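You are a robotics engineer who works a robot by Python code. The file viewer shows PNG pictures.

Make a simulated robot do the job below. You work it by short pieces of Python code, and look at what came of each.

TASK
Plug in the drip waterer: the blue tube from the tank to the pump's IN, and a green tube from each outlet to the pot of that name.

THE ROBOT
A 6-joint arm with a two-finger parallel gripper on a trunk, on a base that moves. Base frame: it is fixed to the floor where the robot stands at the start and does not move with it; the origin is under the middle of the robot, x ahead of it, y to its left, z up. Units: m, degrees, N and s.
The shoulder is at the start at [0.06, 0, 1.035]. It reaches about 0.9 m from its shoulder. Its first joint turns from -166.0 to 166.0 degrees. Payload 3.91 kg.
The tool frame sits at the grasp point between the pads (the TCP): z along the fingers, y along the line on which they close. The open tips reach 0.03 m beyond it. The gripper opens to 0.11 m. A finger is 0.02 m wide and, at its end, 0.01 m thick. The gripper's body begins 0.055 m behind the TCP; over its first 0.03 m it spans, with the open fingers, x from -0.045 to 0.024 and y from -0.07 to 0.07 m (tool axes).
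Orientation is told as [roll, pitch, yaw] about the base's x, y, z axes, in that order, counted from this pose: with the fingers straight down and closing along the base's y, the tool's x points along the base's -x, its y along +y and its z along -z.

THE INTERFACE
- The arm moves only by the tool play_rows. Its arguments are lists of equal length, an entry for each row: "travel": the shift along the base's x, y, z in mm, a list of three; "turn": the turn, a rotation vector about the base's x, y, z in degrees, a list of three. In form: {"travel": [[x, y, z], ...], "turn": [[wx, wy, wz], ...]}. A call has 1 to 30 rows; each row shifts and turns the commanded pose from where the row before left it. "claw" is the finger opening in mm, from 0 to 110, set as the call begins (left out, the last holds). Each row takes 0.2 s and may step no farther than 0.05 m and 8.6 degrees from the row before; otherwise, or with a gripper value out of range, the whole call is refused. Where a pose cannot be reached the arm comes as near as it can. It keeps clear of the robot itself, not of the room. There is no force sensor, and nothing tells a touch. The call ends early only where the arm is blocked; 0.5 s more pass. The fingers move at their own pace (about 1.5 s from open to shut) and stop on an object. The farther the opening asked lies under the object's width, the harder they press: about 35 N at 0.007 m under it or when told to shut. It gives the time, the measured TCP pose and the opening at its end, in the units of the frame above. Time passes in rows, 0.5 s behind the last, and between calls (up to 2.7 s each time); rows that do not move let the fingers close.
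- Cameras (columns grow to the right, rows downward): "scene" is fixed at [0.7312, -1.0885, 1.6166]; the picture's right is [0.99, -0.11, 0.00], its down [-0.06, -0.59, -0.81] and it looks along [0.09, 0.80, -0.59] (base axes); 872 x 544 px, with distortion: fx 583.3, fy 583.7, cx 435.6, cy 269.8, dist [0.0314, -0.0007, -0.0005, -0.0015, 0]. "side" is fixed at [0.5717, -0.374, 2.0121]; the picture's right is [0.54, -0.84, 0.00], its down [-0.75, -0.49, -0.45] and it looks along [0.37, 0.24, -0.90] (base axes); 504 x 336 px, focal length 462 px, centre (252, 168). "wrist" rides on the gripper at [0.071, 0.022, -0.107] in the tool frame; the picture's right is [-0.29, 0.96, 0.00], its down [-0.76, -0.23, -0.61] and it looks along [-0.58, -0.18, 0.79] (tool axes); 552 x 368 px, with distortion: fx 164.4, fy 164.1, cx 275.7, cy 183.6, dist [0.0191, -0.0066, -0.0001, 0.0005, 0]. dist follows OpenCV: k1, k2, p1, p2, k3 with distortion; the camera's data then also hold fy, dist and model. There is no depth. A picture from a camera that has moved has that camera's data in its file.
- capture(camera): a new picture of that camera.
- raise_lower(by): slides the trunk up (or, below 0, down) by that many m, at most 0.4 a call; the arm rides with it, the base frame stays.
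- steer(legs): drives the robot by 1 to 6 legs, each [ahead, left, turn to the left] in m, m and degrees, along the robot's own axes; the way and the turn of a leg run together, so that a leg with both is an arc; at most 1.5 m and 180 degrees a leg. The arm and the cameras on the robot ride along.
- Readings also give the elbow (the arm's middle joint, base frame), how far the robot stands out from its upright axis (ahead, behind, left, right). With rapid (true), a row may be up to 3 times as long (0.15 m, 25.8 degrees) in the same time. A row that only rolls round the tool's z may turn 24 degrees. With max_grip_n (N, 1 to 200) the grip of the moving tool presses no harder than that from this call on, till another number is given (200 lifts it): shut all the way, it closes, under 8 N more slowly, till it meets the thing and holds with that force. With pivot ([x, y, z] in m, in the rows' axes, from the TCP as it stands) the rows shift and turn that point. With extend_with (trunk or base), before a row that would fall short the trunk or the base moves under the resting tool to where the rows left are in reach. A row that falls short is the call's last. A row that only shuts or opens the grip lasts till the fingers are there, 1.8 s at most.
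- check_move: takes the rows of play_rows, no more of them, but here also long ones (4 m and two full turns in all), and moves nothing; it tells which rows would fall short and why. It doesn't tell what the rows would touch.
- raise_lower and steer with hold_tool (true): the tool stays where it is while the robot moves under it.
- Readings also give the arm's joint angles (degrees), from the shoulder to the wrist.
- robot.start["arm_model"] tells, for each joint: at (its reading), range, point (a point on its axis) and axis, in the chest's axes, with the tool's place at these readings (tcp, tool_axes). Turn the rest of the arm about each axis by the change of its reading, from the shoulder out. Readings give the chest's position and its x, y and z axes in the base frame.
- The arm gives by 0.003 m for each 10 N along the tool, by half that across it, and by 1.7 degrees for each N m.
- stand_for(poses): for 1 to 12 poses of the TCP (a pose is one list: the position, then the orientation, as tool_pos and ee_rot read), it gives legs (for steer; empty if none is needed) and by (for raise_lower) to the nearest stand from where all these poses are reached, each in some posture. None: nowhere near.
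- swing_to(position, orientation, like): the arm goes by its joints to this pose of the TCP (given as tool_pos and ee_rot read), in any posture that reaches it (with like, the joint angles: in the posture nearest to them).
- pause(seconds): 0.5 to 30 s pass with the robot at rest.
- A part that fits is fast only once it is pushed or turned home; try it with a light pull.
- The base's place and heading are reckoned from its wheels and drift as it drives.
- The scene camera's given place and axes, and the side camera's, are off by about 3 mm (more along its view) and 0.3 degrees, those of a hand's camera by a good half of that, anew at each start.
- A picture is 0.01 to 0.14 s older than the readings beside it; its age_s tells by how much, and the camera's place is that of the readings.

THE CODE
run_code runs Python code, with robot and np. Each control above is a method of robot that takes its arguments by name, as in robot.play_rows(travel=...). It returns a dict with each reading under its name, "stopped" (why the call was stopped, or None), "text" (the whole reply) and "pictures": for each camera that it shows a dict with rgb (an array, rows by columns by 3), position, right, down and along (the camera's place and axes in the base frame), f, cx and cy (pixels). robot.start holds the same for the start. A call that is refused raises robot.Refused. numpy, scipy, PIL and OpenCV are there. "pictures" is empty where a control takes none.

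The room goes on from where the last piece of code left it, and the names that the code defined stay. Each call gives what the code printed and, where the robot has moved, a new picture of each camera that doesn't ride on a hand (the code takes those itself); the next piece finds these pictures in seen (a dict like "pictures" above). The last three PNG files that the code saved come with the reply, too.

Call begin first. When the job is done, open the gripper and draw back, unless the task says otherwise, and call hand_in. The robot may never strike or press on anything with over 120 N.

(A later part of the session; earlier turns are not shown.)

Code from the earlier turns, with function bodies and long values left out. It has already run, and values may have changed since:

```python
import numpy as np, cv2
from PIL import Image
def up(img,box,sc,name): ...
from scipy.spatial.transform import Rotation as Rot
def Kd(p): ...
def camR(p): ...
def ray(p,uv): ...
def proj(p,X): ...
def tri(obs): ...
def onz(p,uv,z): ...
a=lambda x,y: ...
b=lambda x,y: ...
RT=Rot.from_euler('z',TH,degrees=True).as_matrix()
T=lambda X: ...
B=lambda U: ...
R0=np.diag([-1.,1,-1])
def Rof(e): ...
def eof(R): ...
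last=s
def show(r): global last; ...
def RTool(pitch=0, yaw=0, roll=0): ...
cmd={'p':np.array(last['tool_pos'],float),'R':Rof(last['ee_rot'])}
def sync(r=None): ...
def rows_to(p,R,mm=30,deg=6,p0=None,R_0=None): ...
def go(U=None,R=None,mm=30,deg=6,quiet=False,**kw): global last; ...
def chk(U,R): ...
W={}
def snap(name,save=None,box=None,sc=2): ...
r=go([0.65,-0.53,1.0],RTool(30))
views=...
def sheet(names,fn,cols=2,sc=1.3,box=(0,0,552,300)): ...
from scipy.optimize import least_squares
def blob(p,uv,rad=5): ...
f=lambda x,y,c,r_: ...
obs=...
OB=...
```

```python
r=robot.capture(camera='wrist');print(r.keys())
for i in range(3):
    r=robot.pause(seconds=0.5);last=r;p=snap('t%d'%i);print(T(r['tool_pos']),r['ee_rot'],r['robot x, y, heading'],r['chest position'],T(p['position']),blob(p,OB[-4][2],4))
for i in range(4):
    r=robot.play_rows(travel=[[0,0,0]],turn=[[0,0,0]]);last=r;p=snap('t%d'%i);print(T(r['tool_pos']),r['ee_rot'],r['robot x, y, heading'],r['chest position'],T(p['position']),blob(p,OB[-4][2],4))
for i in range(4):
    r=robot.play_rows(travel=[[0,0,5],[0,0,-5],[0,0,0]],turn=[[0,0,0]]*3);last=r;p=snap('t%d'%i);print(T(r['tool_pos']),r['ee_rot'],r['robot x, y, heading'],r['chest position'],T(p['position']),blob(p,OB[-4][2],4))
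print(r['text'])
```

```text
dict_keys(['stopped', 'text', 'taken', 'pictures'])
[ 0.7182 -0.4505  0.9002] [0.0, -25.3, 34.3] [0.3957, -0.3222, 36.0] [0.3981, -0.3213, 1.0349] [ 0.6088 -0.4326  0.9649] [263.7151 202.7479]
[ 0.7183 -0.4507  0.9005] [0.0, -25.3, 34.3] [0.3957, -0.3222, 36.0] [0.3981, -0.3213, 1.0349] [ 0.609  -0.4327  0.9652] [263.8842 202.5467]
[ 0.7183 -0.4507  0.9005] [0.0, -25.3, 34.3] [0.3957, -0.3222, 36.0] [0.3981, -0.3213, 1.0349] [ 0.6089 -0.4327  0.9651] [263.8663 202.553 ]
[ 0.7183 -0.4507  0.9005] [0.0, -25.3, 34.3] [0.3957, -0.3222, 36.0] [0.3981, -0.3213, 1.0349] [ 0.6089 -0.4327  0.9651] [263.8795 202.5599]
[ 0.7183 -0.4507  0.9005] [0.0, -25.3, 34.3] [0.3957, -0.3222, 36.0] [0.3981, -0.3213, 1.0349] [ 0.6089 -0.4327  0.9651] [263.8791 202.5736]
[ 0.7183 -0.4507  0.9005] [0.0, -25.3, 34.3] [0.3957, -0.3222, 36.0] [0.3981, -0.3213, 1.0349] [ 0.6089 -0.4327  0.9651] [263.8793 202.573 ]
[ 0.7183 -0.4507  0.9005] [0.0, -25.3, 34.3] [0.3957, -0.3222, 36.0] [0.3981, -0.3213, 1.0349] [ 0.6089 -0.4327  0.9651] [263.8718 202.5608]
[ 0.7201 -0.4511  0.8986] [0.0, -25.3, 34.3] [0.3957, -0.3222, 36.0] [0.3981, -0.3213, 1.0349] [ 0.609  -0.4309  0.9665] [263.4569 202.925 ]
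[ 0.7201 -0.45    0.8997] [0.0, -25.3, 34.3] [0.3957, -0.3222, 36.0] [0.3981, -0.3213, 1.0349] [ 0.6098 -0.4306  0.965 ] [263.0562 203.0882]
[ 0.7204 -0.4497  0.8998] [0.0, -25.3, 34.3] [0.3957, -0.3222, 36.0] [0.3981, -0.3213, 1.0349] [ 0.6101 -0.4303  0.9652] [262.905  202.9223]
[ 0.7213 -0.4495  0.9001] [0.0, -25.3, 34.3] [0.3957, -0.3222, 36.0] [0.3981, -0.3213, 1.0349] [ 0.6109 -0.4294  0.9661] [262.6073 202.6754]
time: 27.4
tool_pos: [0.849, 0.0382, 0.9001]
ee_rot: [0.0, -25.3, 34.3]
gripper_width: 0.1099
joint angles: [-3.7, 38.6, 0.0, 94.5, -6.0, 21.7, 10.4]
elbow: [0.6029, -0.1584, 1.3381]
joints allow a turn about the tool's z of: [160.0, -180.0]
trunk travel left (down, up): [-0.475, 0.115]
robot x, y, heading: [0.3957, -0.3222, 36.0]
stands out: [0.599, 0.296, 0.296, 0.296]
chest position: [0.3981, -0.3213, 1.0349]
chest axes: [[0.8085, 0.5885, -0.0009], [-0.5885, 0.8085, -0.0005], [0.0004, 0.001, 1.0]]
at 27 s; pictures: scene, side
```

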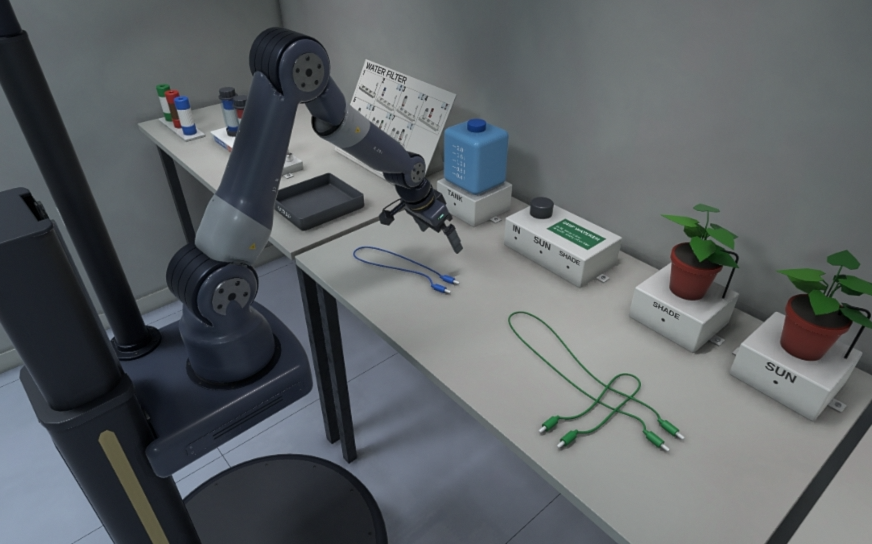

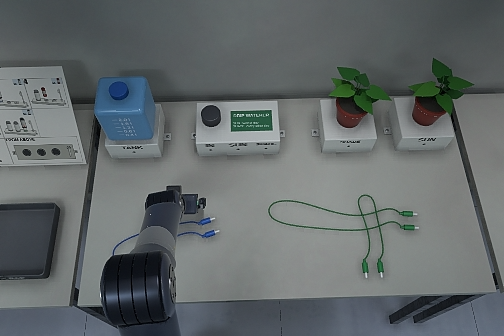

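```python
def settle(t=0.6):
    global last; last=robot.pause(seconds=t); return last
def look(name,U=None,R=None,**kw):
    if U is not None or R is not None or kw: go(U,R,quiet=True,**kw)
    r=settle();print(name,end=' ');show(r);return snap(name)
look('b1',[0.77,-0.53,0.87],RTool(25,0),claw=28)
look('b2',[0.76,-0.57,0.87],RTool(15,-35))
look('b3',[0.70,-0.60,0.87],RTool(10,-73))
look('b4',[0.70,-0.53,0.88],RTool(22,-73))
sheet(['b1','b2','b3','b4'],'a.png',sc=2,box=(100,0,460,260))
```

```text
b1 t 29.3 stop None T [ 0.7698 -0.53    0.8712] rot [  0.2    -24.9     -0.0059] w 0.0286 q [6.6, 47.5, 0.0, 84.0, 5.5, 23.7, -9.6]
b2 t 31.8 stop None T [ 0.7589 -0.5701  0.8711] rot [  0.2    -15.3    -35.3059] w 0.0286 q [7.2, 49.8, 0.0, 76.7, -11.4, 40.5, 37.3]
b3 t 34.2 stop None T [ 0.7009 -0.5997  0.8716] rot [ -0.2    -10.2    -73.0059] w 0.0286 q [10.4, 47.0, 0.0, 81.2, -12.4, 48.2, 72.1]
b4 t 35.9 stop None T [ 0.7013 -0.5301  0.8803] rot [  0.1    -22.1    -73.1059] w 0.0286 q [-2.4, 45.2, 0.0, 85.3, -29.4, 48.1, 96.7]
at 36 s; pictures: scene, side, a.png
```

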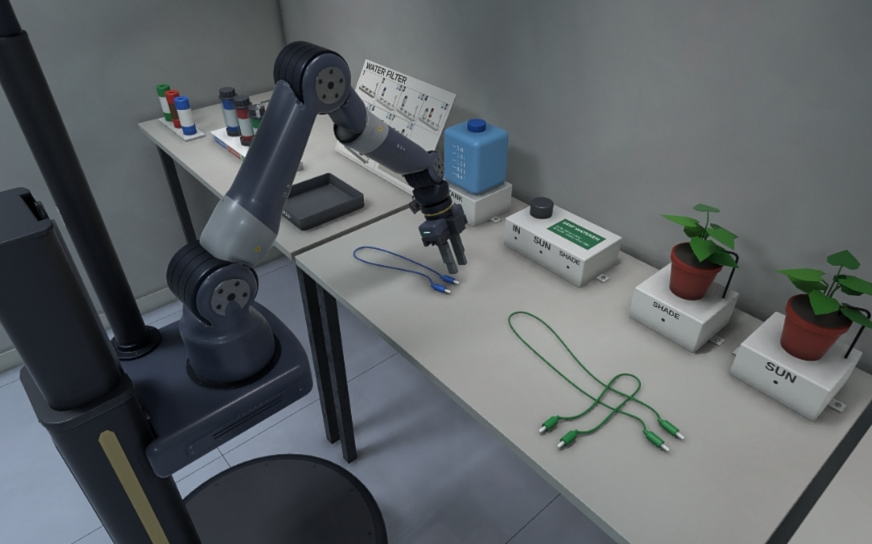

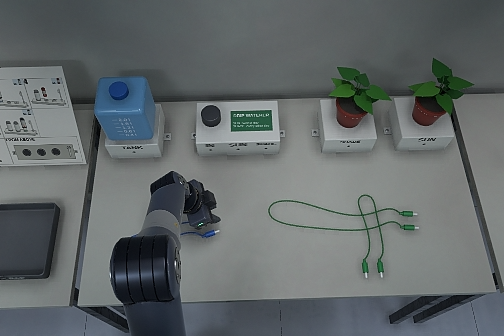

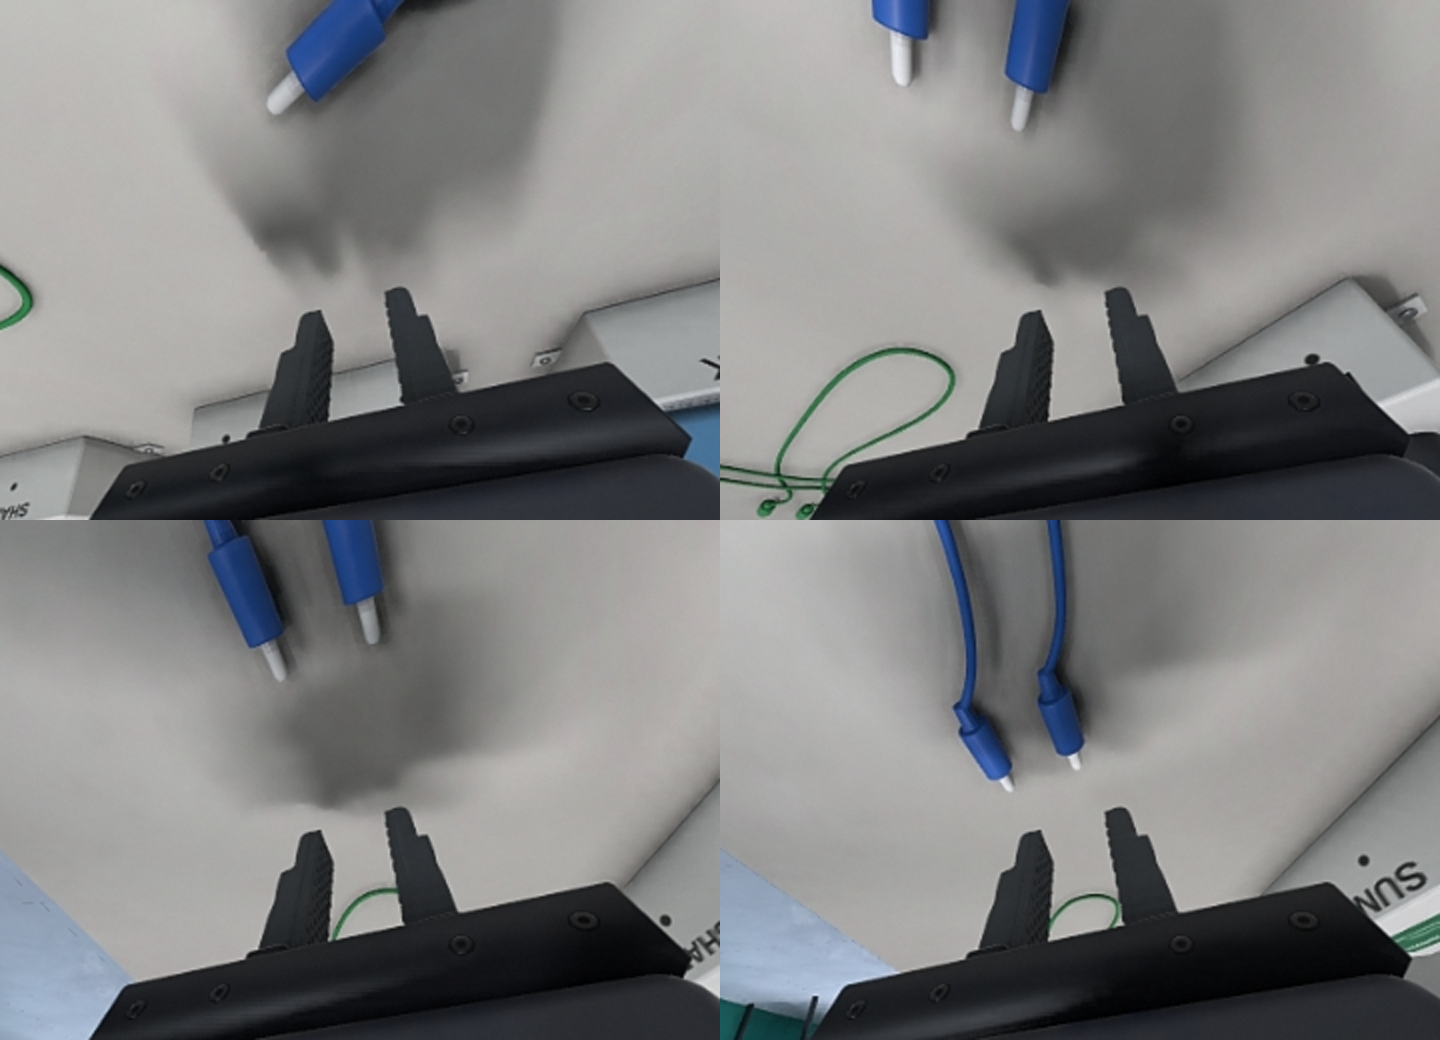

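```python
g=lambda x,y,c,r_:(100+(x-720*c+.5)/2-.5,(y-520*r_+.5)/2-.5)
t1,e=tri([(W['b1'],g(272,108,0,0)),(W['b2'],g(1019,126,1,0)),(W['b3'],g(374,639,0,1)),(W['b4'],g(1077,766,1,1)),(W['o1'],(660/2.5,210/2.5))]);print(T(t1),e)
t2,e=tri([(W['b2'],g(903,81,1,0)),(W['b3'],g(282,677,0,1)),(W['b4'],g(1010,788,1,1)),(W['o1'],(618/2.5,157/2.5))]);print(T(t2),e)
f1,e=tri([(W['b1'],g(302,80,0,0)),(W['b2'],g(1026,86,1,0)),(W['b3'],g(364,598,0,1)),(W['b4'],g(1071,750,1,1))]);print(T(f1),e)
f2,e=tri([(W['b2'],g(900,32,1,0)),(W['b3'],g(267,641,0,1)),(W['b4'],g(1000,773,1,1))]);print(T(f2),e)
def crops(items,fn,half=32,sc=6,draw=None,cols=4):
    ims=[]
    for n,X in items:
        p=W[n];c=proj(p,X);x0,y0=int(c[0])-half,int(c[1])-half
        pad=np.pad(p['rgb'],((200,200),(200,200),(0,0)))
        im=cv2.resize(np.ascontiguousarray(pad[y0+200:y0+200+2*half,x0+200:x0+200+2*half]),None,fx=sc,fy=sc,interpolation=cv2.INTER_CUBIC)
        if draw:
            for poly,col in draw(n,p):
                q=((np.atleast_2d(poly)-[x0,y0]+.5)*sc-.5)
                if len(q)==1: cv2.circle(im,tuple(np.round(q[0]).astype(int)),2,col,-1)
                else: cv2.polylines(im,[np.round(q*16).astype(np.int32)],True,col,1,cv2.LINE_AA,4)
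        cv2.putText(im,n,(4,14),0,0.5,(255,255,0),1);ims.append(im)
    cols=min(cols,len(ims))
    while len(ims)%cols: ims.append(np.zeros_like(ims[0]))
    Image.fromarray(np.vstack([np.hstack(ims[i:i+cols]) for i in range(0,len(ims),cols)])).save(fn)
c1=f1-(t1-f1)*0.7;c2=f2-(t2-f2)*0.7
crops([(n,c) for c in (c1,c2) for n in ['o1','v7','b3','b4']]+[('b1',c1),('b2',c1),('v6',c1),('v6',c2)],'a.png',half=36,sc=5)
```

```text
[ 0.7118 -0.5358  0.8102] [1.46, 1.26, 0.95, 1.29, 0.44]
[ 0.6758 -0.5483  0.8095] [1.19, 0.4, 1.33, 0.92]
[ 0.7075 -0.5237  0.8139] [2.22, 0.97, 0.85, 1.1]
[ 0.6729 -0.5355  0.8145] [0.5, 0.42, 0.69]
at 36 s; pictures: a.png
```

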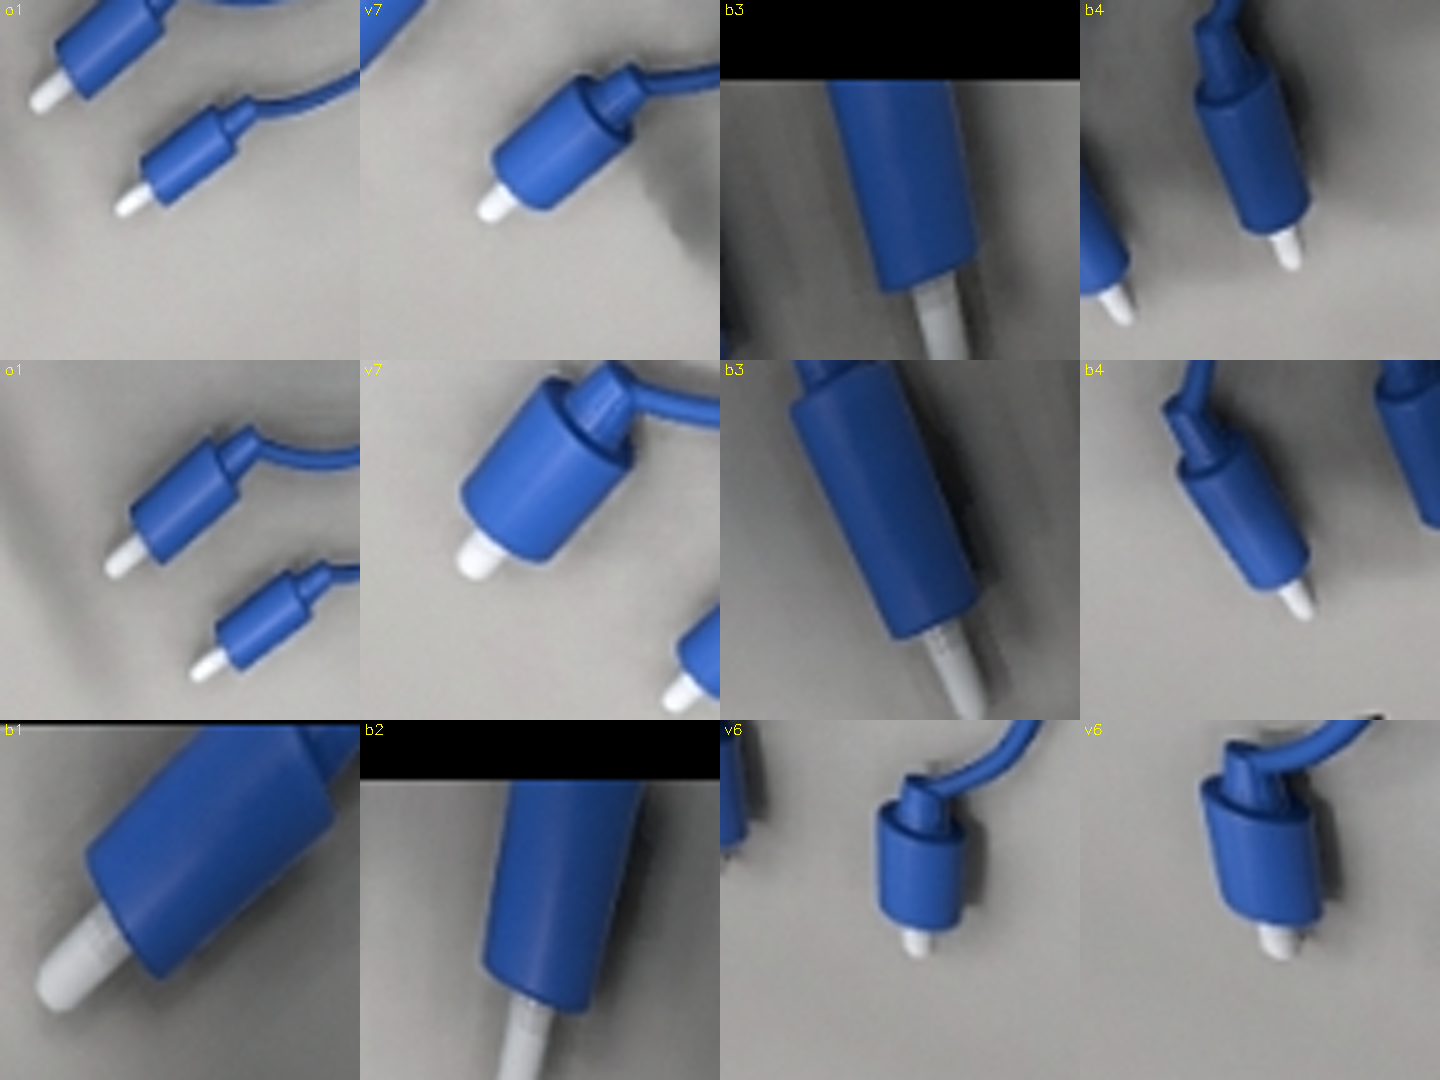

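```python
from scipy import ndimage as ndi
ang=np.linspace(0,2*np.pi,40,endpoint=False)
def basis(a):
    e1=np.cross([0,0,1.],a);e1/=np.linalg.norm(e1);return e1,np.cross(a,e1)
def rings(F,a,prof):
    e1,e2=basis(a);c=np.outer(np.cos(ang),e1)+np.outer(np.sin(ang),e2)
    return np.vstack([F+a*t+c*r for t,r in prof])
def fproj(p,X):
    c=(np.atleast_2d(X)-p['position'])@p['R'];x=c[:,0]/c[:,2];y=c[:,1]/c[:,2];k1,k2,p1,p2,_=p['dist'];r2=x*x+y*y;k=1+k1*r2+k2*r2*r2
    return np.c_[p['f']*(x*k+2*p1*x*y+p2*(r2+2*x*x))+p['cx'],p['fy']*(y*k+p1*(r2+2*y*y)+2*p2*x*y)+p['cy']]
def hull(p,X):
    q=fproj(p,X);i=cv2.convexHull(q.astype(np.float32),returnPoints=False)[:,0];return q[i]
def sdist(H,q):
    e=np.roll(H,-1,0)-H;n=np.c_[e[:,1],-e[:,0]];n/=np.linalg.norm(n,axis=1)[:,None]+1e-12
    if ((H.mean(0)-H[0])@n[0])>0:n=-n
    return ((q[:,None,:]-H[None])*n[None]).sum(2).max(1)
def adj(p,mount,dv=np.zeros(6)):
    R=camR(p) if 'R0' not in p else p['R0'];p['R0']=R
    q={k:p[k] for k in('f','fy','cx','cy','dist','rgb')}
    q['position']=np.array(p['position'])+R@mount[:3]+dv[:3]
    q['R']=Rot.from_rotvec(dv[3:]).as_matrix()@R@Rot.from_rotvec(mount[3:]).as_matrix()
    q['right'],q['down'],q['along']=q['R'].T
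    return q
def bodyprof(d): return [(0,d[0]),(-d[1],d[0])]
def bootprof(d): return [(-d[1],0.0048),(-d[1]-0.010,0.0036)]
def pinprof(d): 
    r,L=d[2],d[3];return [(0,r)]+[(L-r+r*np.sin(t),r*np.cos(t)) for t in np.radians([0,25,50,70,88])]
def axis(yaw,pit): return RT@np.array([np.cos(yaw)*np.cos(pit),np.sin(yaw)*np.cos(pit),np.sin(pit)])
def outline(H,step=1.0):
    e=np.roll(H,-1,0)-H;l=np.linalg.norm(e,axis=1);cs=np.r_[0,np.cumsum(l)];t=np.arange(0,cs[-1],step);i=np.searchsorted(cs,t,'right')-1
    q=H[i]+e[i]*((t-cs[i])/l[i])[:,None];n=np.c_[e[i,1],-e[i,0]]/l[i][:,None]
    n*=np.sign(((q-H.mean(0))*n).sum(1))[:,None];return q,n
def edges(ch,H,excl,rng=3.0,mingrad=5,em=2.0):
    q,n=outline(H);keep=(q[:,0]>5)&(q[:,0]<546)&(q[:,1]>5)&(q[:,1]<362)
    for E in excl: keep&=sdist(E,q)>em
    q,n=q[keep],n[keep]
    if len(q)==0: return q
    t=np.arange(-rng-.5,rng+.51,0.1);X=q[:,None]+n[:,None]*t[None,:,None]
    v=ndi.map_coordinates(ch,[X[...,1],X[...,0]],order=3,mode='nearest');gr=v[:,:-10]-v[:,10:];tt=t[5:-5]
    j=gr.argmax(1);ok=(gr.max(1)>mingrad)&(j>0)&(j<len(tt)-1)
    return (q+n*tt[j][:,None])[ok]
def chans(p,col):
    im=p['rgb'].astype(float)
    if col=='b': c=(im[...,2]-im[...,0])/(im[...,2]+20)*150
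    else: c=(im[...,1]-0.5*(im[...,0]+im[...,2]))/(im[...,1]+20)*150
    c=(im[...,2]-im[...,0]) if col=='b' else (im[...,1]-0.5*(im[...,0]+im[...,2]))*1.5
    return c,im.min(2)
dims=np.array([0.0075,0.028,0.003,0.016]);mount=np.zeros(6)
PL={'b1':np.r_[t1-axis(np.radians(-72),0)*0.015,np.radians(-72),0],'b2':np.r_[t2-axis(np.radians(-74),0)*0.015,np.radians(-74),0]}
SK={k:tri([(W[v],uv) for v,kk,uv in OB if kk==k])[0] for k in ['tank','in','psun','pshade','shade','sun']}
DV={}
def plughulls(q,pl,d):
    a=axis(pl[3],pl[4]);return [hull(q,rings(pl[:3],a,pr(d))) for pr in (bodyprof,bootprof,pinprof)]
def bundle(pv,sob,fit_dims=False,fit_mount=False,rngs=(3.5,2,1.5),fit_pitch=True):
    global dims,mount
    pk=sorted({k for v,k in pv});sk=sorted({k for v,k,_ in sob});vs=sorted({v for v,k in pv}|{v for v,_,_ in sob})
    for rng in rngs:
        E=[]
        for v,k in pv:
            q=adj(W[v],mount,DV.get(v,np.zeros(6)));c,w=chans(W[v],'b' if k[0]=='b' else 'g');hb,hk,hp=plughulls(q,PL[k],dims)
            E.append((v,k,edges(c,hb,[hk],rng),edges(w,hp,[hb],min(rng,2.5),em=2.5)))
        x0=np.concatenate([dims,mount]+[PL[k] for k in pk]+[SK[k] for k in sk]+[DV.get(v,np.zeros(6)) for v in vs])
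        def un(x):
            i=10;pl={};s_={};dv={}
            for k in pk: pl[k]=x[i:i+5];i+=5
            for k in sk: s_[k]=x[i:i+3];i+=3
            for v in vs: dv[v]=x[i:i+6];i+=6
            return x[:4],x[4:10],pl,s_,dv
        d0,m0=dims.copy(),mount.copy()
        def res(x,parts=False):
            d,m,pl,s_,dv=un(x);Q={v:adj(W[v],m,dv[v]) for v in vs};o=[];o2=[]
            for v,k,eb,ep in E:
                a=axis(pl[k][3],pl[k][4])
                if len(eb): o.append(sdist(hull(Q[v],rings(pl[k][:3],a,bodyprof(d))),eb)/1.0)
                if len(ep): o.append(sdist(hull(Q[v],rings(pl[k][:3],a,pinprof(d))),ep)/1.0)
            for v,k,uv in sob: o2.append((fproj(Q[v],s_[k])[0]-uv)/0.25)
            if parts: return (np.concatenate(o) if o else np.zeros(1)),(np.concatenate(o2)*0.25 if o2 else np.zeros(1))
            o+=o2
            o=[np.sign(z)*np.sqrt(2*0.36*(np.sqrt(1+z*z/0.36)-1)) for z in o]
            for v in vs: o.append(dv[v]/np.r_[[0.0006]*3,[np.radians(0.1)]*3])
            o.append(m/np.r_[[0.002]*3,[np.radians(0.2)]*3] if fit_mount else (m-m0)*1e6)
            o.append((d-d0)*(10 if fit_dims else 1e6))
            for k in pk: o.append([pl[k][4]/(0.1 if fit_pitch else 1e-4)])
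            return np.concatenate(o)
        sol=least_squares(res,x0,x_scale=1e-3,diff_step=None,max_nfev=12,method='lm' if False else 'trf')
        dims,mount,pl,s_,dv=un(sol.x);PL.update(pl);SK.update(s_);DV.update(dv)
    r1,r2=res(sol.x,True)
    print('rms edge',r1.std().round(2),len(r1),'sock',r2.std().round(2),'dims',dims*1000,'mount',mount[:3]*1000,np.degrees(mount[3:]))
    for k in pk: print(k,T(PL[k][:3]),np.degrees(PL[k][3:]))
    for k in sk: print(k,T(SK[k]))
OB+=[('b2','in',blob(W['b2'],g(1311,358,1,0),6)),('b3','pshade',blob(W['b3'],g(665,920,0,1),5)),('b4','psun',blob(W['b4'],g(1363,860,1,1),5))]
for o in OB[-3:]: print(o,{k:proj(W[o[0]],SK[k]).round() for k in('in','psun','pshade')})
```

```text
('b2', 'in', array([396.1741, 182.3272])) {'in': array([395., 180.]), 'psun': array([339., 208.]), 'pshade': array([301., 228.])}
('b3', 'pshade', array([432.2339, 199.8914])) {'in': array([587.,  52.]), 'psun': array([488., 150.]), 'pshade': array([431., 200.])}
('b4', 'psun', array([421.3984, 169.8602])) {'in': array([486., 119.]), 'psun': array([422., 169.]), 'pshade': array([387., 196.])}
at 36 s; pictures: none, as the robot has not moved
```

```python
import time;t0=time.time()
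pv=[(v,k) for k in('b1','b2') for v in ['o1','v7','b2','b3','b4','v6','v3']]+[('b1','b1')]
bundle(pv,OB,True,True,rngs=(4,3,2,1.5));print(time.time()-t0)
def drawpl(keys):
    def d(n,p):
        q=adj(p,mount,DV.get(n,np.zeros(6)));o=[]
        for k in keys:
            hb,hk,hp=plughulls(q,PL[k],dims);o+=[(hb,(255,255,0)),(hp,(255,0,0))]
        return o
    return d
c1=PL['b1'][:3];c2=PL['b2'][:3]
crops([(n,c) for c in (c1,c2) for n in ['o1','v7','b3','b4']]+[('b1',c1),('b2',c1),('v6',c1),('v3',c1)],'a.png',half=36,sc=5,draw=drawpl(['b1','b2']))
for v in DV: print(v,DV[v][:3]*1000,np.degrees(DV[v][3:]))
```

```text
rms edge 0.26 1572 sock 0.28 dims [ 7.1431 25.3285  2.6752 14.1062] mount [-2.2576  0.6879 -0.0198] [0.0747 0.031  0.0578]
b1 [ 0.706  -0.5251  0.8092] [-71.9281   0.353 ]
b2 [ 0.6696 -0.5373  0.8089] [-71.7221   0.7835]
in [ 0.907  -0.5248  0.8408]
pshade [ 0.9089 -0.6847  0.8404]
psun [ 0.9081 -0.6049  0.8404]
shade [ 0.9101 -0.923   0.841 ]
sun [ 0.9123 -1.1416  0.8407]
tank [ 0.9054 -0.3045  0.8402]
73.01966333389282
b1 [ 0.1707  0.0816 -0.401 ] [ 0.0029 -0.0021 -0.0059]
b2 [-0.3647 -0.4249  0.2079] [-0.0892  0.0911 -0.0376]
b3 [ 0.1312 -0.6791 -0.2689] [-0.0548 -0.0344  0.0235]
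b4 [ 0.1489  0.5967 -0.3287] [ 0.0665 -0.0199  0.0352]
o1 [-0.3643  0.0921  0.0545] [-0.0008  0.026   0.0715]
v1 [0.3051 0.6617 0.6183] [ 0.0653 -0.0975  0.0735]
v2 [ 0.1721 -0.2534  0.0527] [ 0.0029 -0.0035 -0.0488]
v3 [-1.1034  0.4269  0.153 ] [ 0.038   0.0781 -0.0792]
v4 [-0.002  -0.0835  0.0401] [-0.0027 -0.0023 -0.0147]
v5 [-0.0139 -0.2877 -0.01  ] [ 0.0116  0.0211 -0.0633]
v6 [ 0.4896  0.0729 -0.0381] [ 0.0252 -0.0509  0.0603]
v7 [ 0.4309 -0.2034 -0.0796] [-0.0397  0.0094  0.003 ]
at 36 s; pictures: a.png
```

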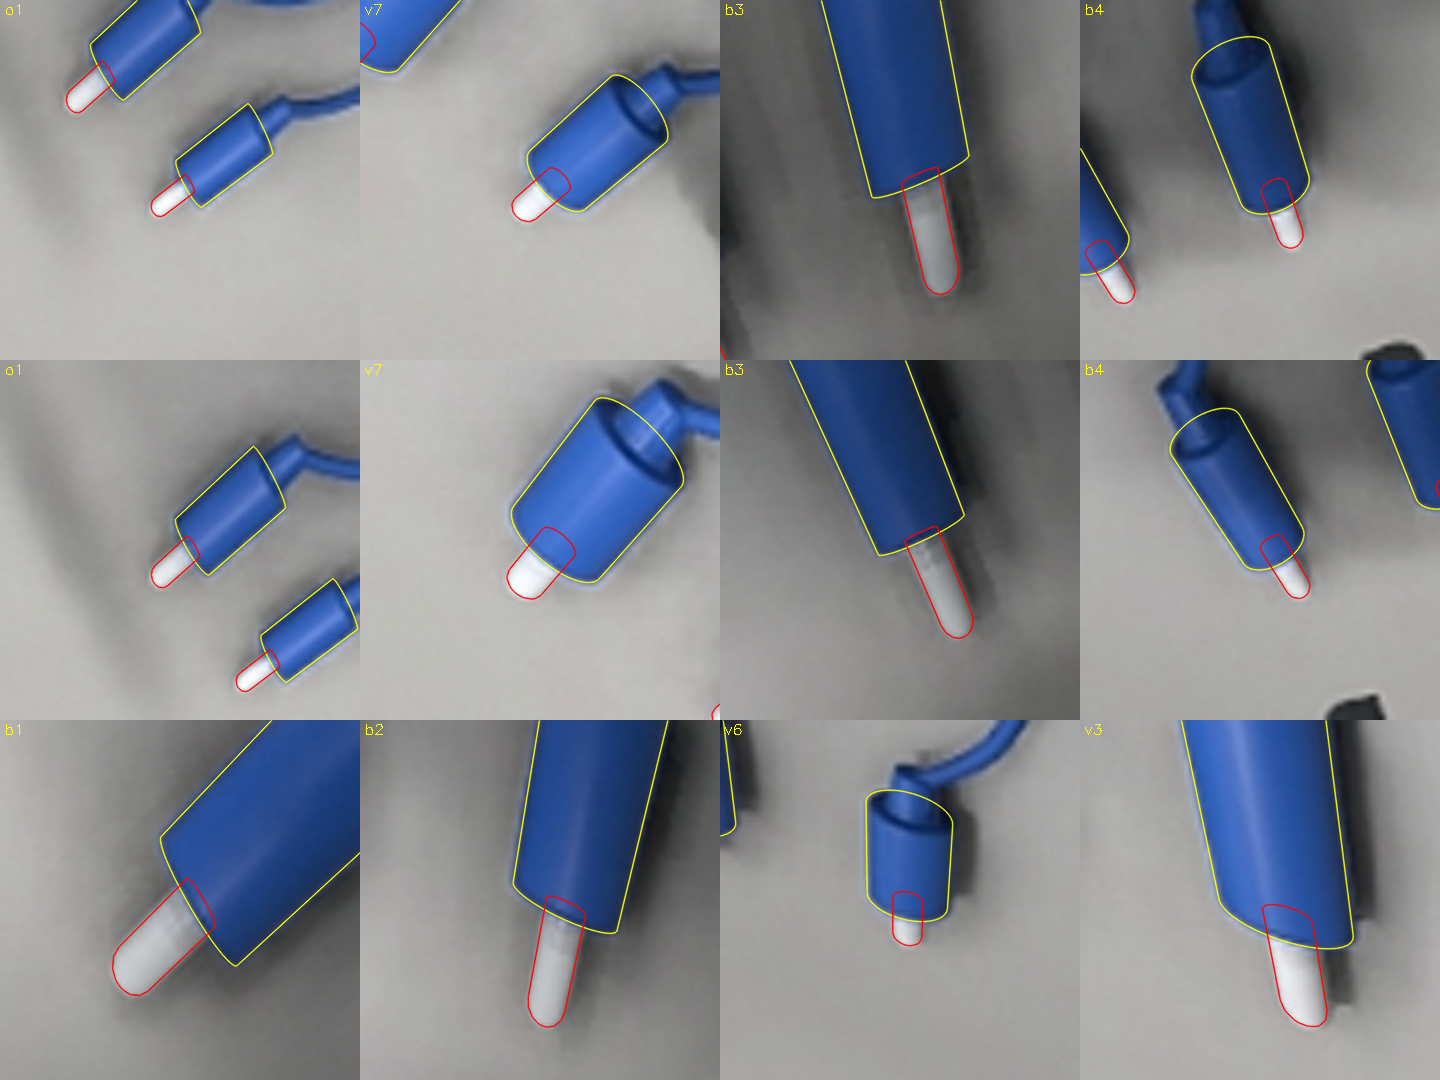

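```python
cp=np.mean([W[n]['tR'].T@(W[n]['position']-W[n]['tp']) for n in W],0)
cR=Rot.from_matrix([W[n]['tR'].T@camR(W[n]) for n in W]).mean().as_matrix()
print(cp,cR.T)
def toolcam(p):
    q={k:p[k] for k in('f','fy','cx','cy','dist','rgb')}
    q['position']=cp+cR@mount[:3];q['R']=cR@Rot.from_rotvec(mount[3:]).as_matrix();q['right'],q['down'],q['along']=q['R'].T;return q
print(toolcam(W['b1'])['position'])
def tcrop(items,fn,half=30,sc=8,cols=3):
    ims=[]
    for n,X,polys in items:
        p=W[n];q=toolcam(p);c=fproj(q,X)[0];x0,y0=int(c[0])-half,int(c[1])-half
        im=cv2.resize(np.ascontiguousarray(p['rgb'][y0:y0+2*half,x0:x0+2*half]),None,fx=sc,fy=sc,interpolation=cv2.INTER_CUBIC)
        im=(255*(im/255.)**0.7).astype(np.uint8)
        for poly,col in polys:
            z=((poly if poly.shape[1]==2 else fproj(q,poly))-[x0,y0]+.5)*sc-.5
            if len(z)==1: cv2.circle(im,tuple(np.round(z[0]).astype(int)),2,col,-1)
            else: cv2.polylines(im,[np.round(z*16).astype(np.int32)],True,col,1,cv2.LINE_AA,4)
        cv2.putText(im,n,(4,14),0,0.5,(255,255,0),1);ims.append(im)
    cols=min(cols,len(ims))
    while len(ims)%cols: ims.append(np.zeros_like(ims[0]))
    Image.fromarray(np.vstack([np.hstack(ims[i:i+cols]) for i in range(0,len(ims),cols)])).save(fn)
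def pad(y): return np.array([[.01,y,0],[.01,y,.03],[-.01,y,.03],[-.01,y,0]])
tcrop([('v2',[0,.055,.02],[(pad(.055),(255,0,0))]),('v2',[0,-.055,.02],[(pad(-.055),(255,0,0))]),('b3',[0,0,.02],[(pad(.0143),(255,0,0)),(pad(-.0143),(255,0,0))])],'a.png')
```

```text
[ 0.071   0.0201 -0.1066] [[-0.2895  0.9572 -0.0005]
 [-0.76   -0.2302 -0.6077]
 [-0.5818 -0.1756  0.7941]]
[ 0.0712  0.0178 -0.107 ]
at 36 s; pictures: a.png
```

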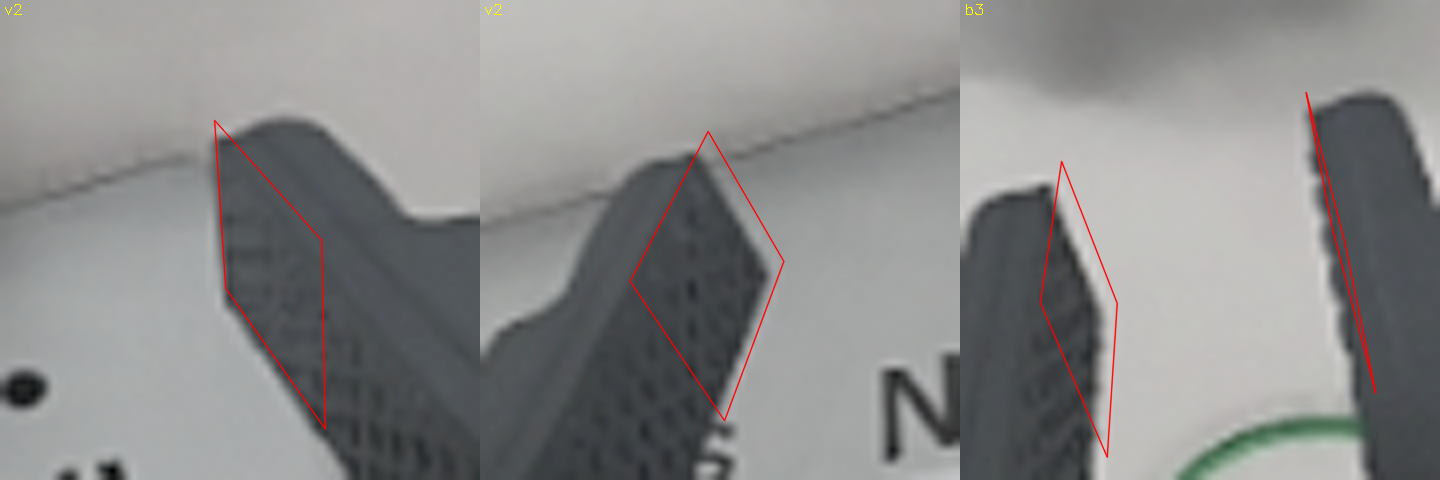

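```python
q=toolcam(W['v2'])
def cpx(X,x,y,half=30,sc=8):
    c=fproj(q,X)[0];return np.array([int(c[0])-half+(x+.5)/sc-.5,int(c[1])-half+(y+.5)/sc-.5])
A=[0,.055,.02];Bm=[0,-.055,.02];C=[0,0,.02]
ob=[(0,.055,cpx(A,214,140)),(1,.055,cpx(A,226,297)),(0,-.055,cpx(Bm,215,155)),(1,-.055,cpx(Bm,288,272)),(0,-.0143,cpx(C,92,186)),(1,-.0143,cpx(C,140,312)),(0,.0143,cpx(C,348,112))]
def rs(x): return np.concatenate([fproj(q,[x[2*i],y+x[4],x[2*i+1]])[0]-uv for i,y,uv in ob])
so=least_squares(rs,[.01,.03,-.01,.03,0],x_scale=1e-3);print(so.x*1000,so.fun.round(2))
```

```text
[ 9.266  26.3408 -8.8085 26.3956 -0.9433] [ 0.26  0.21  0.01 -0.21  0.04 -0.13 -0.25  0.01  0.15 -0.31  0.64  0.12 -0.83  0.28]
at 36 s; pictures: none, as the robot has not moved
```

```python
PIT=20
def grasp_pose(k,z,back=0.022):
    F=PL[k][:3];yaw=PL[k][3];a=axis(yaw,0);R=RTool(PIT,np.degrees(yaw))
    p=F-a*back+R[:,1]*0.0009;U=T(p);U[2]=z;return U,R
U,R=grasp_pose('b1',0.86);look('g0',U,R)
U,R=grasp_pose('b1',0.842);look('g1',U,R,mm=10)
U,R=grasp_pose('b1',0.836);look('g2',U,R,mm=5)
crops([(n,PL['b1'][:3]) for n in['g0','g1','g2']],'a.png',half=40,sc=6,draw=drawpl(['b1','b2']))
```

```text
g0 t 37.3 stop None T [ 0.7014 -0.504   0.862 ] rot [ -0.2    -20.1    -71.7059] w 0.0286 q [-4.7, 47.5, 0.0, 84.8, -27.5, 46.9, 96.9]
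g1 t 38.5 stop None T [ 0.7006 -0.505   0.8436] rot [ -0.2    -20.1    -71.7059] w 0.0286 q [-4.7, 49.5, 0.0, 85.0, -28.5, 44.9, 98.4]
g2 t 39.9 stop None T [ 0.6997 -0.5044  0.8361] rot [ -0.2    -20.1    -71.7059] w 0.0286 q [-4.7, 50.3, 0.0, 85.1, -29.0, 44.2, 99.0]
at 40 s; pictures: scene, side, a.png
```

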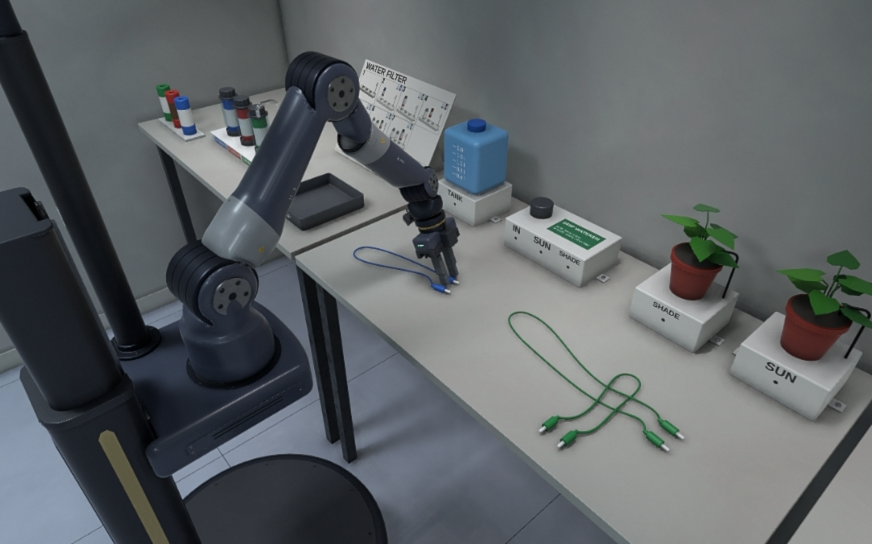

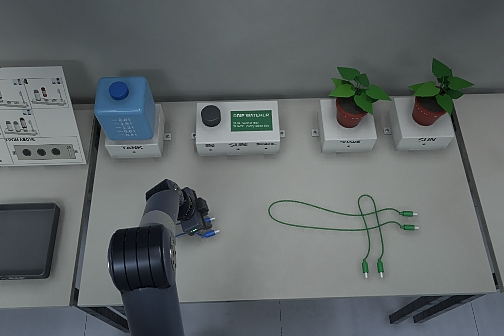

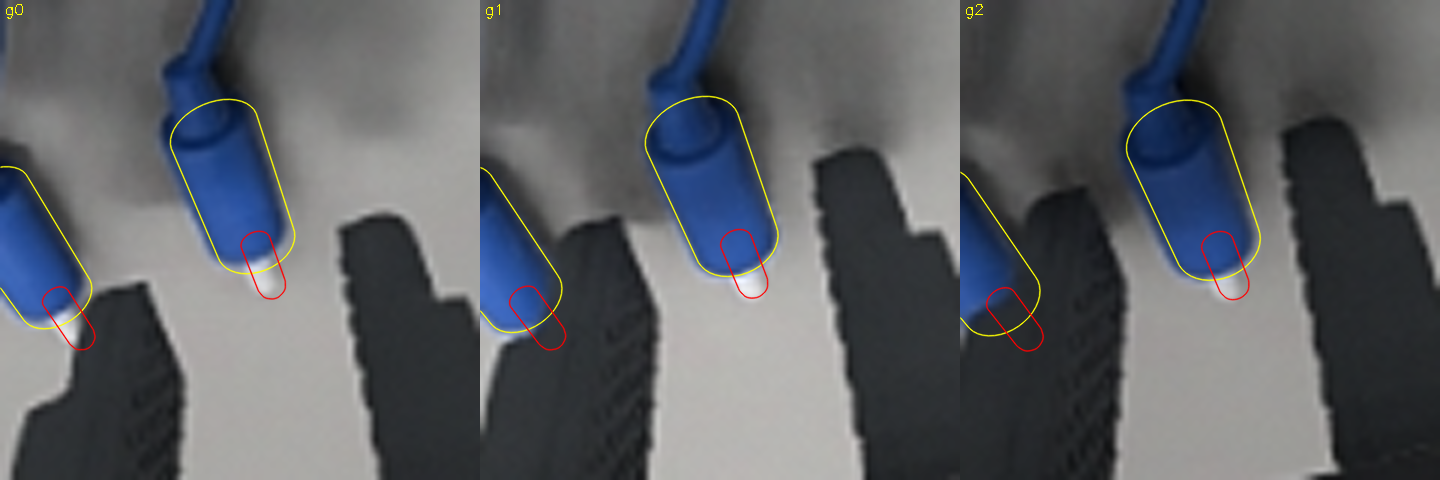

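```python
def fit_tool(n,col,F0,a0,sigF=(1,1,1),siga=(1,1),mask=True,rngs=(3,2,1.5),verbose=True,halfw=None,Rl=None):
    """plug pose in 'level' tool frame L: (fwd, left, up) about the TCP for lean PIT"""
    p=W[n];q=toolcam(p);L=RTool(PIT).T@RT   # level->tool
    c,w=chans(p,col)
    def rg(x,prof):
        a=np.array([np.cos(x[3])*np.cos(x[4]),np.sin(x[3])*np.cos(x[4]),np.sin(x[4])]);return hull(q,rings(x[:3],a,prof(dims))@L.T)
    x=np.r_[F0,a0];xp=x.copy();sg=np.r_[np.array(sigF)*1e-3,np.radians(siga)]
    ex=[]
    if halfw is not None:
        for sgn in(1,-1):
            ex.append(hull(q,np.array([[xx,sgn*yy-0.00094,zz] for xx in(-.0095,.0095) for yy in(halfw,halfw+.01) for zz in(-.02,.0268)])))
    for rng in rngs:
        hb,hk,hp=rg(x,bodyprof),rg(x,bootprof),rg(x,pinprof)
        # near-side finger (+y) hides things; the far one is only background
        eb=edges(c,hb,[hk]+ex[:1],rng,em=1.5);ep=edges(w,hp,[hb]+ex[:1],min(rng,2),em=1.5)
        def res(x):
            o=[sdist(rg(x,bodyprof),eb)/0.6 if len(eb) else [],sdist(rg(x,pinprof),ep)/0.6 if len(ep) else []]
            z=np.concatenate(o);z=np.sign(z)*np.sqrt(2*0.5*(np.sqrt(1+z*z/0.5)-1))
            return np.r_[z,(x-xp)/sg]
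        so=least_squares(res,x,x_scale=1e-3);x=so.x
    if verbose: print(n,'F',x[:3]*1000,'ang',np.degrees(x[3:]),'n',len(eb),len(ep),'rms',(so.fun[:-5].std()*0.6).round(2))
    polys=[(rg(x,bodyprof),(255,255,0)),(rg(x,pinprof),(255,0,0))]+[(e[None],(0,255,255)) for e in list(eb)+list(ep)]
    return x,(n,L@x[:3],polys)
items=[]
for z in[0.836,0.835,0.834,0.833,0.832,0.831]:
    U,R=grasp_pose('b1',z);look('d',U,R,mm=5)
    x,it=fit_tool('d','b',[0.022,-0.0009,0.809-z],[0,0],sigF=(0.2,2,3),siga=(0.5,0.2));
    print('   z-dep',z,(x[2]+z))
```

```text
d t 40.7 stop None T [ 0.6998 -0.5044  0.8362] rot [ -0.2    -20.1    -71.7059] w 0.0286 q [-4.7, 50.3, 0.0, 85.1, -29.0, 44.2, 99.0]
d F [ 21.9404  -2.2283 -29.4861] ang [-0.2079  0.0273] n 66 9 rms 0.23
   z-dep 0.836 0.806513914006308
d t 41.9 stop None T [ 0.7004 -0.5039  0.8353] rot [ -0.2    -20.1    -71.7059] w 0.0286 q [-4.6, 50.5, 0.0, 85.0, -29.0, 44.1, 99.0]
d F [ 21.9346  -2.7899 -28.6695] ang [-0.1494  0.0233] n 66 9 rms 0.2
   z-dep 0.835 0.8063305100164331
d t 42.9 stop None T [ 0.701  -0.5039  0.8348] rot [ -0.2    -20.1    -71.7059] w 0.0286 q [-4.6, 50.6, 0.0, 85.0, -29.0, 44.0, 99.0]
d F [ 21.9388  -2.8523 -28.1393] ang [-0.0545  0.0203] n 66 9 rms 0.22
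   z-dep 0.834 0.8058606671114453
d t 44.2 stop None T [ 0.7005 -0.5039  0.8332] rot [ -0.2    -20.1    -71.7059] w 0.0286 q [-4.7, 50.8, 0.0, 84.9, -29.1, 43.9, 99.2]
d F [ 21.9498  -3.1254 -26.3149] ang [0.0147 0.0156] n 67 8 rms 0.2
   z-dep 0.833 0.8066851031080428
d t 45.4 stop None T [ 0.7001 -0.504   0.8329] rot [ -0.2    -20.1    -71.7059] w 0.0286 q [-4.7, 50.8, 0.0, 85.0, -29.2, 43.8, 99.3]
d F [ 21.9435  -2.5655 -25.5486] ang [-0.0764  0.0336] n 67 8 rms 0.23
   z-dep 0.832 0.8064514211193973
d t 46.5 stop None T [ 0.7009 -0.5039  0.8318] rot [ -0.2    -20.1    -71.7059] w 0.0286 q [-4.6, 51.0, 0.0, 85.0, -29.2, 43.7, 99.3]
d F [ 21.9171  -2.6187 -24.8213] ang [-0.0052  0.0354] n 67 8 rms 0.23
   z-dep 0.831 0.8061787059472981
at 46 s; pictures: scene, side
```

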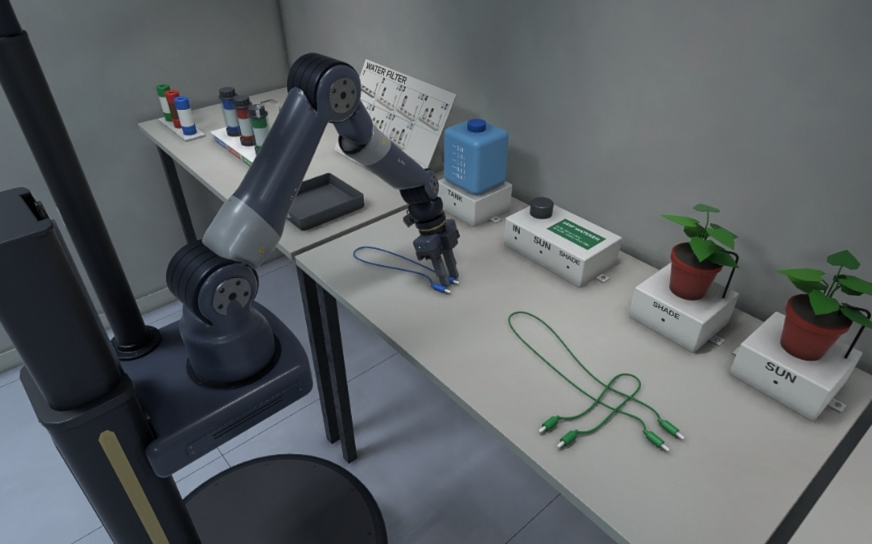

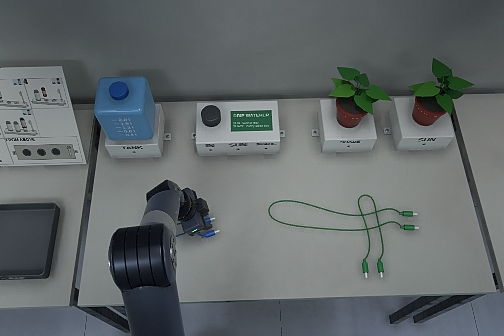

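```python
L=RTool(PIT).T@RT
for n in ['g0','g1','g2','d']:
    p=W[n];q=adj(p,mount);Fl=L.T@(p['tR'].T@(PL['b1'][:3]-p['tp']))
    print(n,Fl*1000,fproj(q,PL['b1'][:3]),fproj(toolcam(p),L@Fl), 'cam in tool',p['tR'].T@(p['position']-p['tp']),Rot.from_matrix(cR.T@p['tR'].T@camR(p)).as_rotvec(degrees=True))
print(fproj(toolcam(p),L@x[:3]))
tcrop([it],'a.png',sc=12)
crops([('d',PL['b1'][:3])],'b.png',half=30,sc=12,draw=drawpl(['b1','b2']))
```

```text
g0 [ 21.3676  -1.9966 -52.892 ] [[278.0899 147.9418]] [[277.5603 147.0004]] cam in tool [ 0.0716  0.02   -0.1047] [-0.0758 -0.074  -0.0052]
g1 [ 20.6921  -0.9618 -34.4873] [[279.1933 158.8449]] [[280.3209 159.2075]] cam in tool [ 0.0699  0.0214 -0.1055] [-0.0994 -0.1494  0.0747]
g2 [ 21.501   -0.3809 -26.9867] [[281.4149 164.2519]] [[281.9752 165.2683]] cam in tool [ 0.07    0.021  -0.1065] [-0.1446 -0.2016  0.0899]
d [ 21.6971  -1.6337 -22.6912] [[280.8861 168.3502]] [[281.3184 169.1025]] cam in tool [ 0.0701  0.0205 -0.106 ] [-0.1214 -0.0565  0.0242]
[[280.1484 167.7864]]
at 46 s; pictures: a.png, b.png
```

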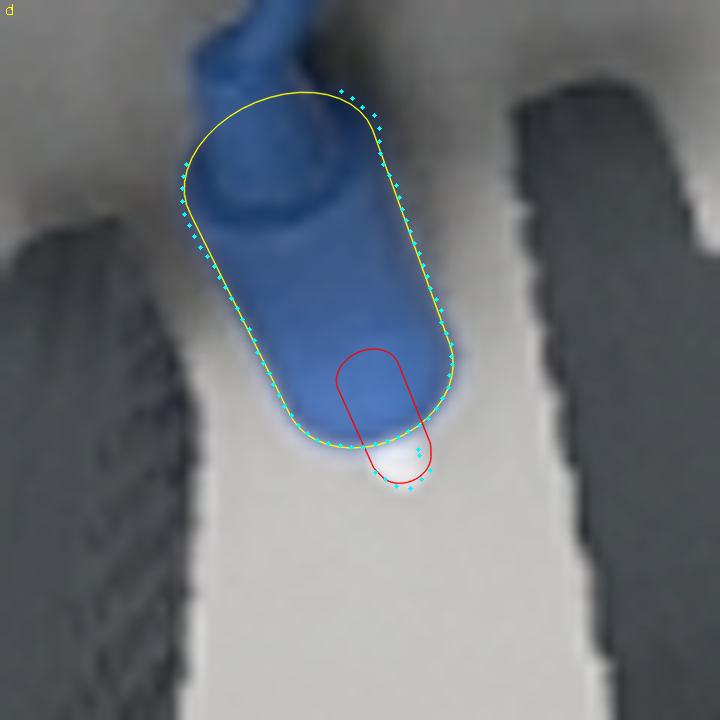

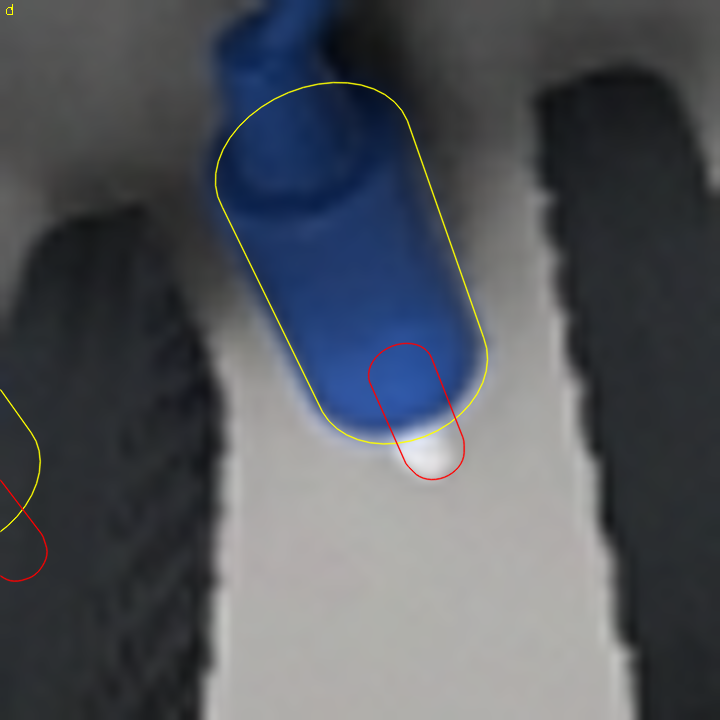

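```python
U,R=grasp_pose('b1',0.831);U=U+T(R[:,1])*-0.0013
look('d0',U,R,mm=5)
x0,it0=fit_tool('d0','b',[0.021,-0.0009,-0.023],[0,0],sigF=(1,2,1),siga=(0.5,0.2))
r=robot.play_rows(travel=[[0,0,0]],turn=[[0,0,0]],claw=0);show(r);look('d1')
x1,it1=fit_tool('d1','b',x0[:3],[0,0],sigF=(.5,2,.5),siga=(0.5,1),halfw=0.007)
look('d2',U+[0,0,0.035],R,mm=10)
x2,it2=fit_tool('d2','b',x0[:3],[0,0],sigF=(.5,2,.5),siga=(0.5,1),halfw=0.007)
tcrop([it0,it1,it2],'a.png',sc=8)
```

```text
d0 t 47.5 stop None T [ 0.7004 -0.5037  0.8315] rot [ -0.1    -20.3    -71.9059] w 0.0286 q [-4.7, 50.9, 0.0, 85.2, -29.4, 43.5, 99.6]
d0 F [ 20.3466  -1.993  -23.145 ] ang [-0.1347  0.0148] n 67 8 rms 0.24
t 48.2 stop None T [ 0.7008 -0.5036  0.8315] rot [ -0.1    -20.3    -71.9059] w 0.0135 q [-4.6, 51.0, 0.0, 85.1, -29.4, 43.5, 99.6]
d1 t 48.8 stop None T [ 0.7008 -0.5037  0.8315] rot [ -0.1    -20.3    -71.9059] w 0.0135 q [-4.6, 51.0, 0.0, 85.1, -29.4, 43.5, 99.5]
d1 F [ 20.2501  -1.5083 -23.1417] ang [-0.0701  0.2971] n 37 3 rms 0.19
d2 t 50.7 stop None T [ 0.6992 -0.5048  0.8652] rot [ -0.2    -20.3    -71.8059] w 0.0134 q [-4.7, 46.7, 0.0, 85.3, -27.5, 47.2, 96.9]
d2 F [ 20.3513  -1.5492 -23.168 ] ang [-0.1332  0.0482] n 37 3 rms 0.2
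at 51 s; pictures: scene, side, a.png
```

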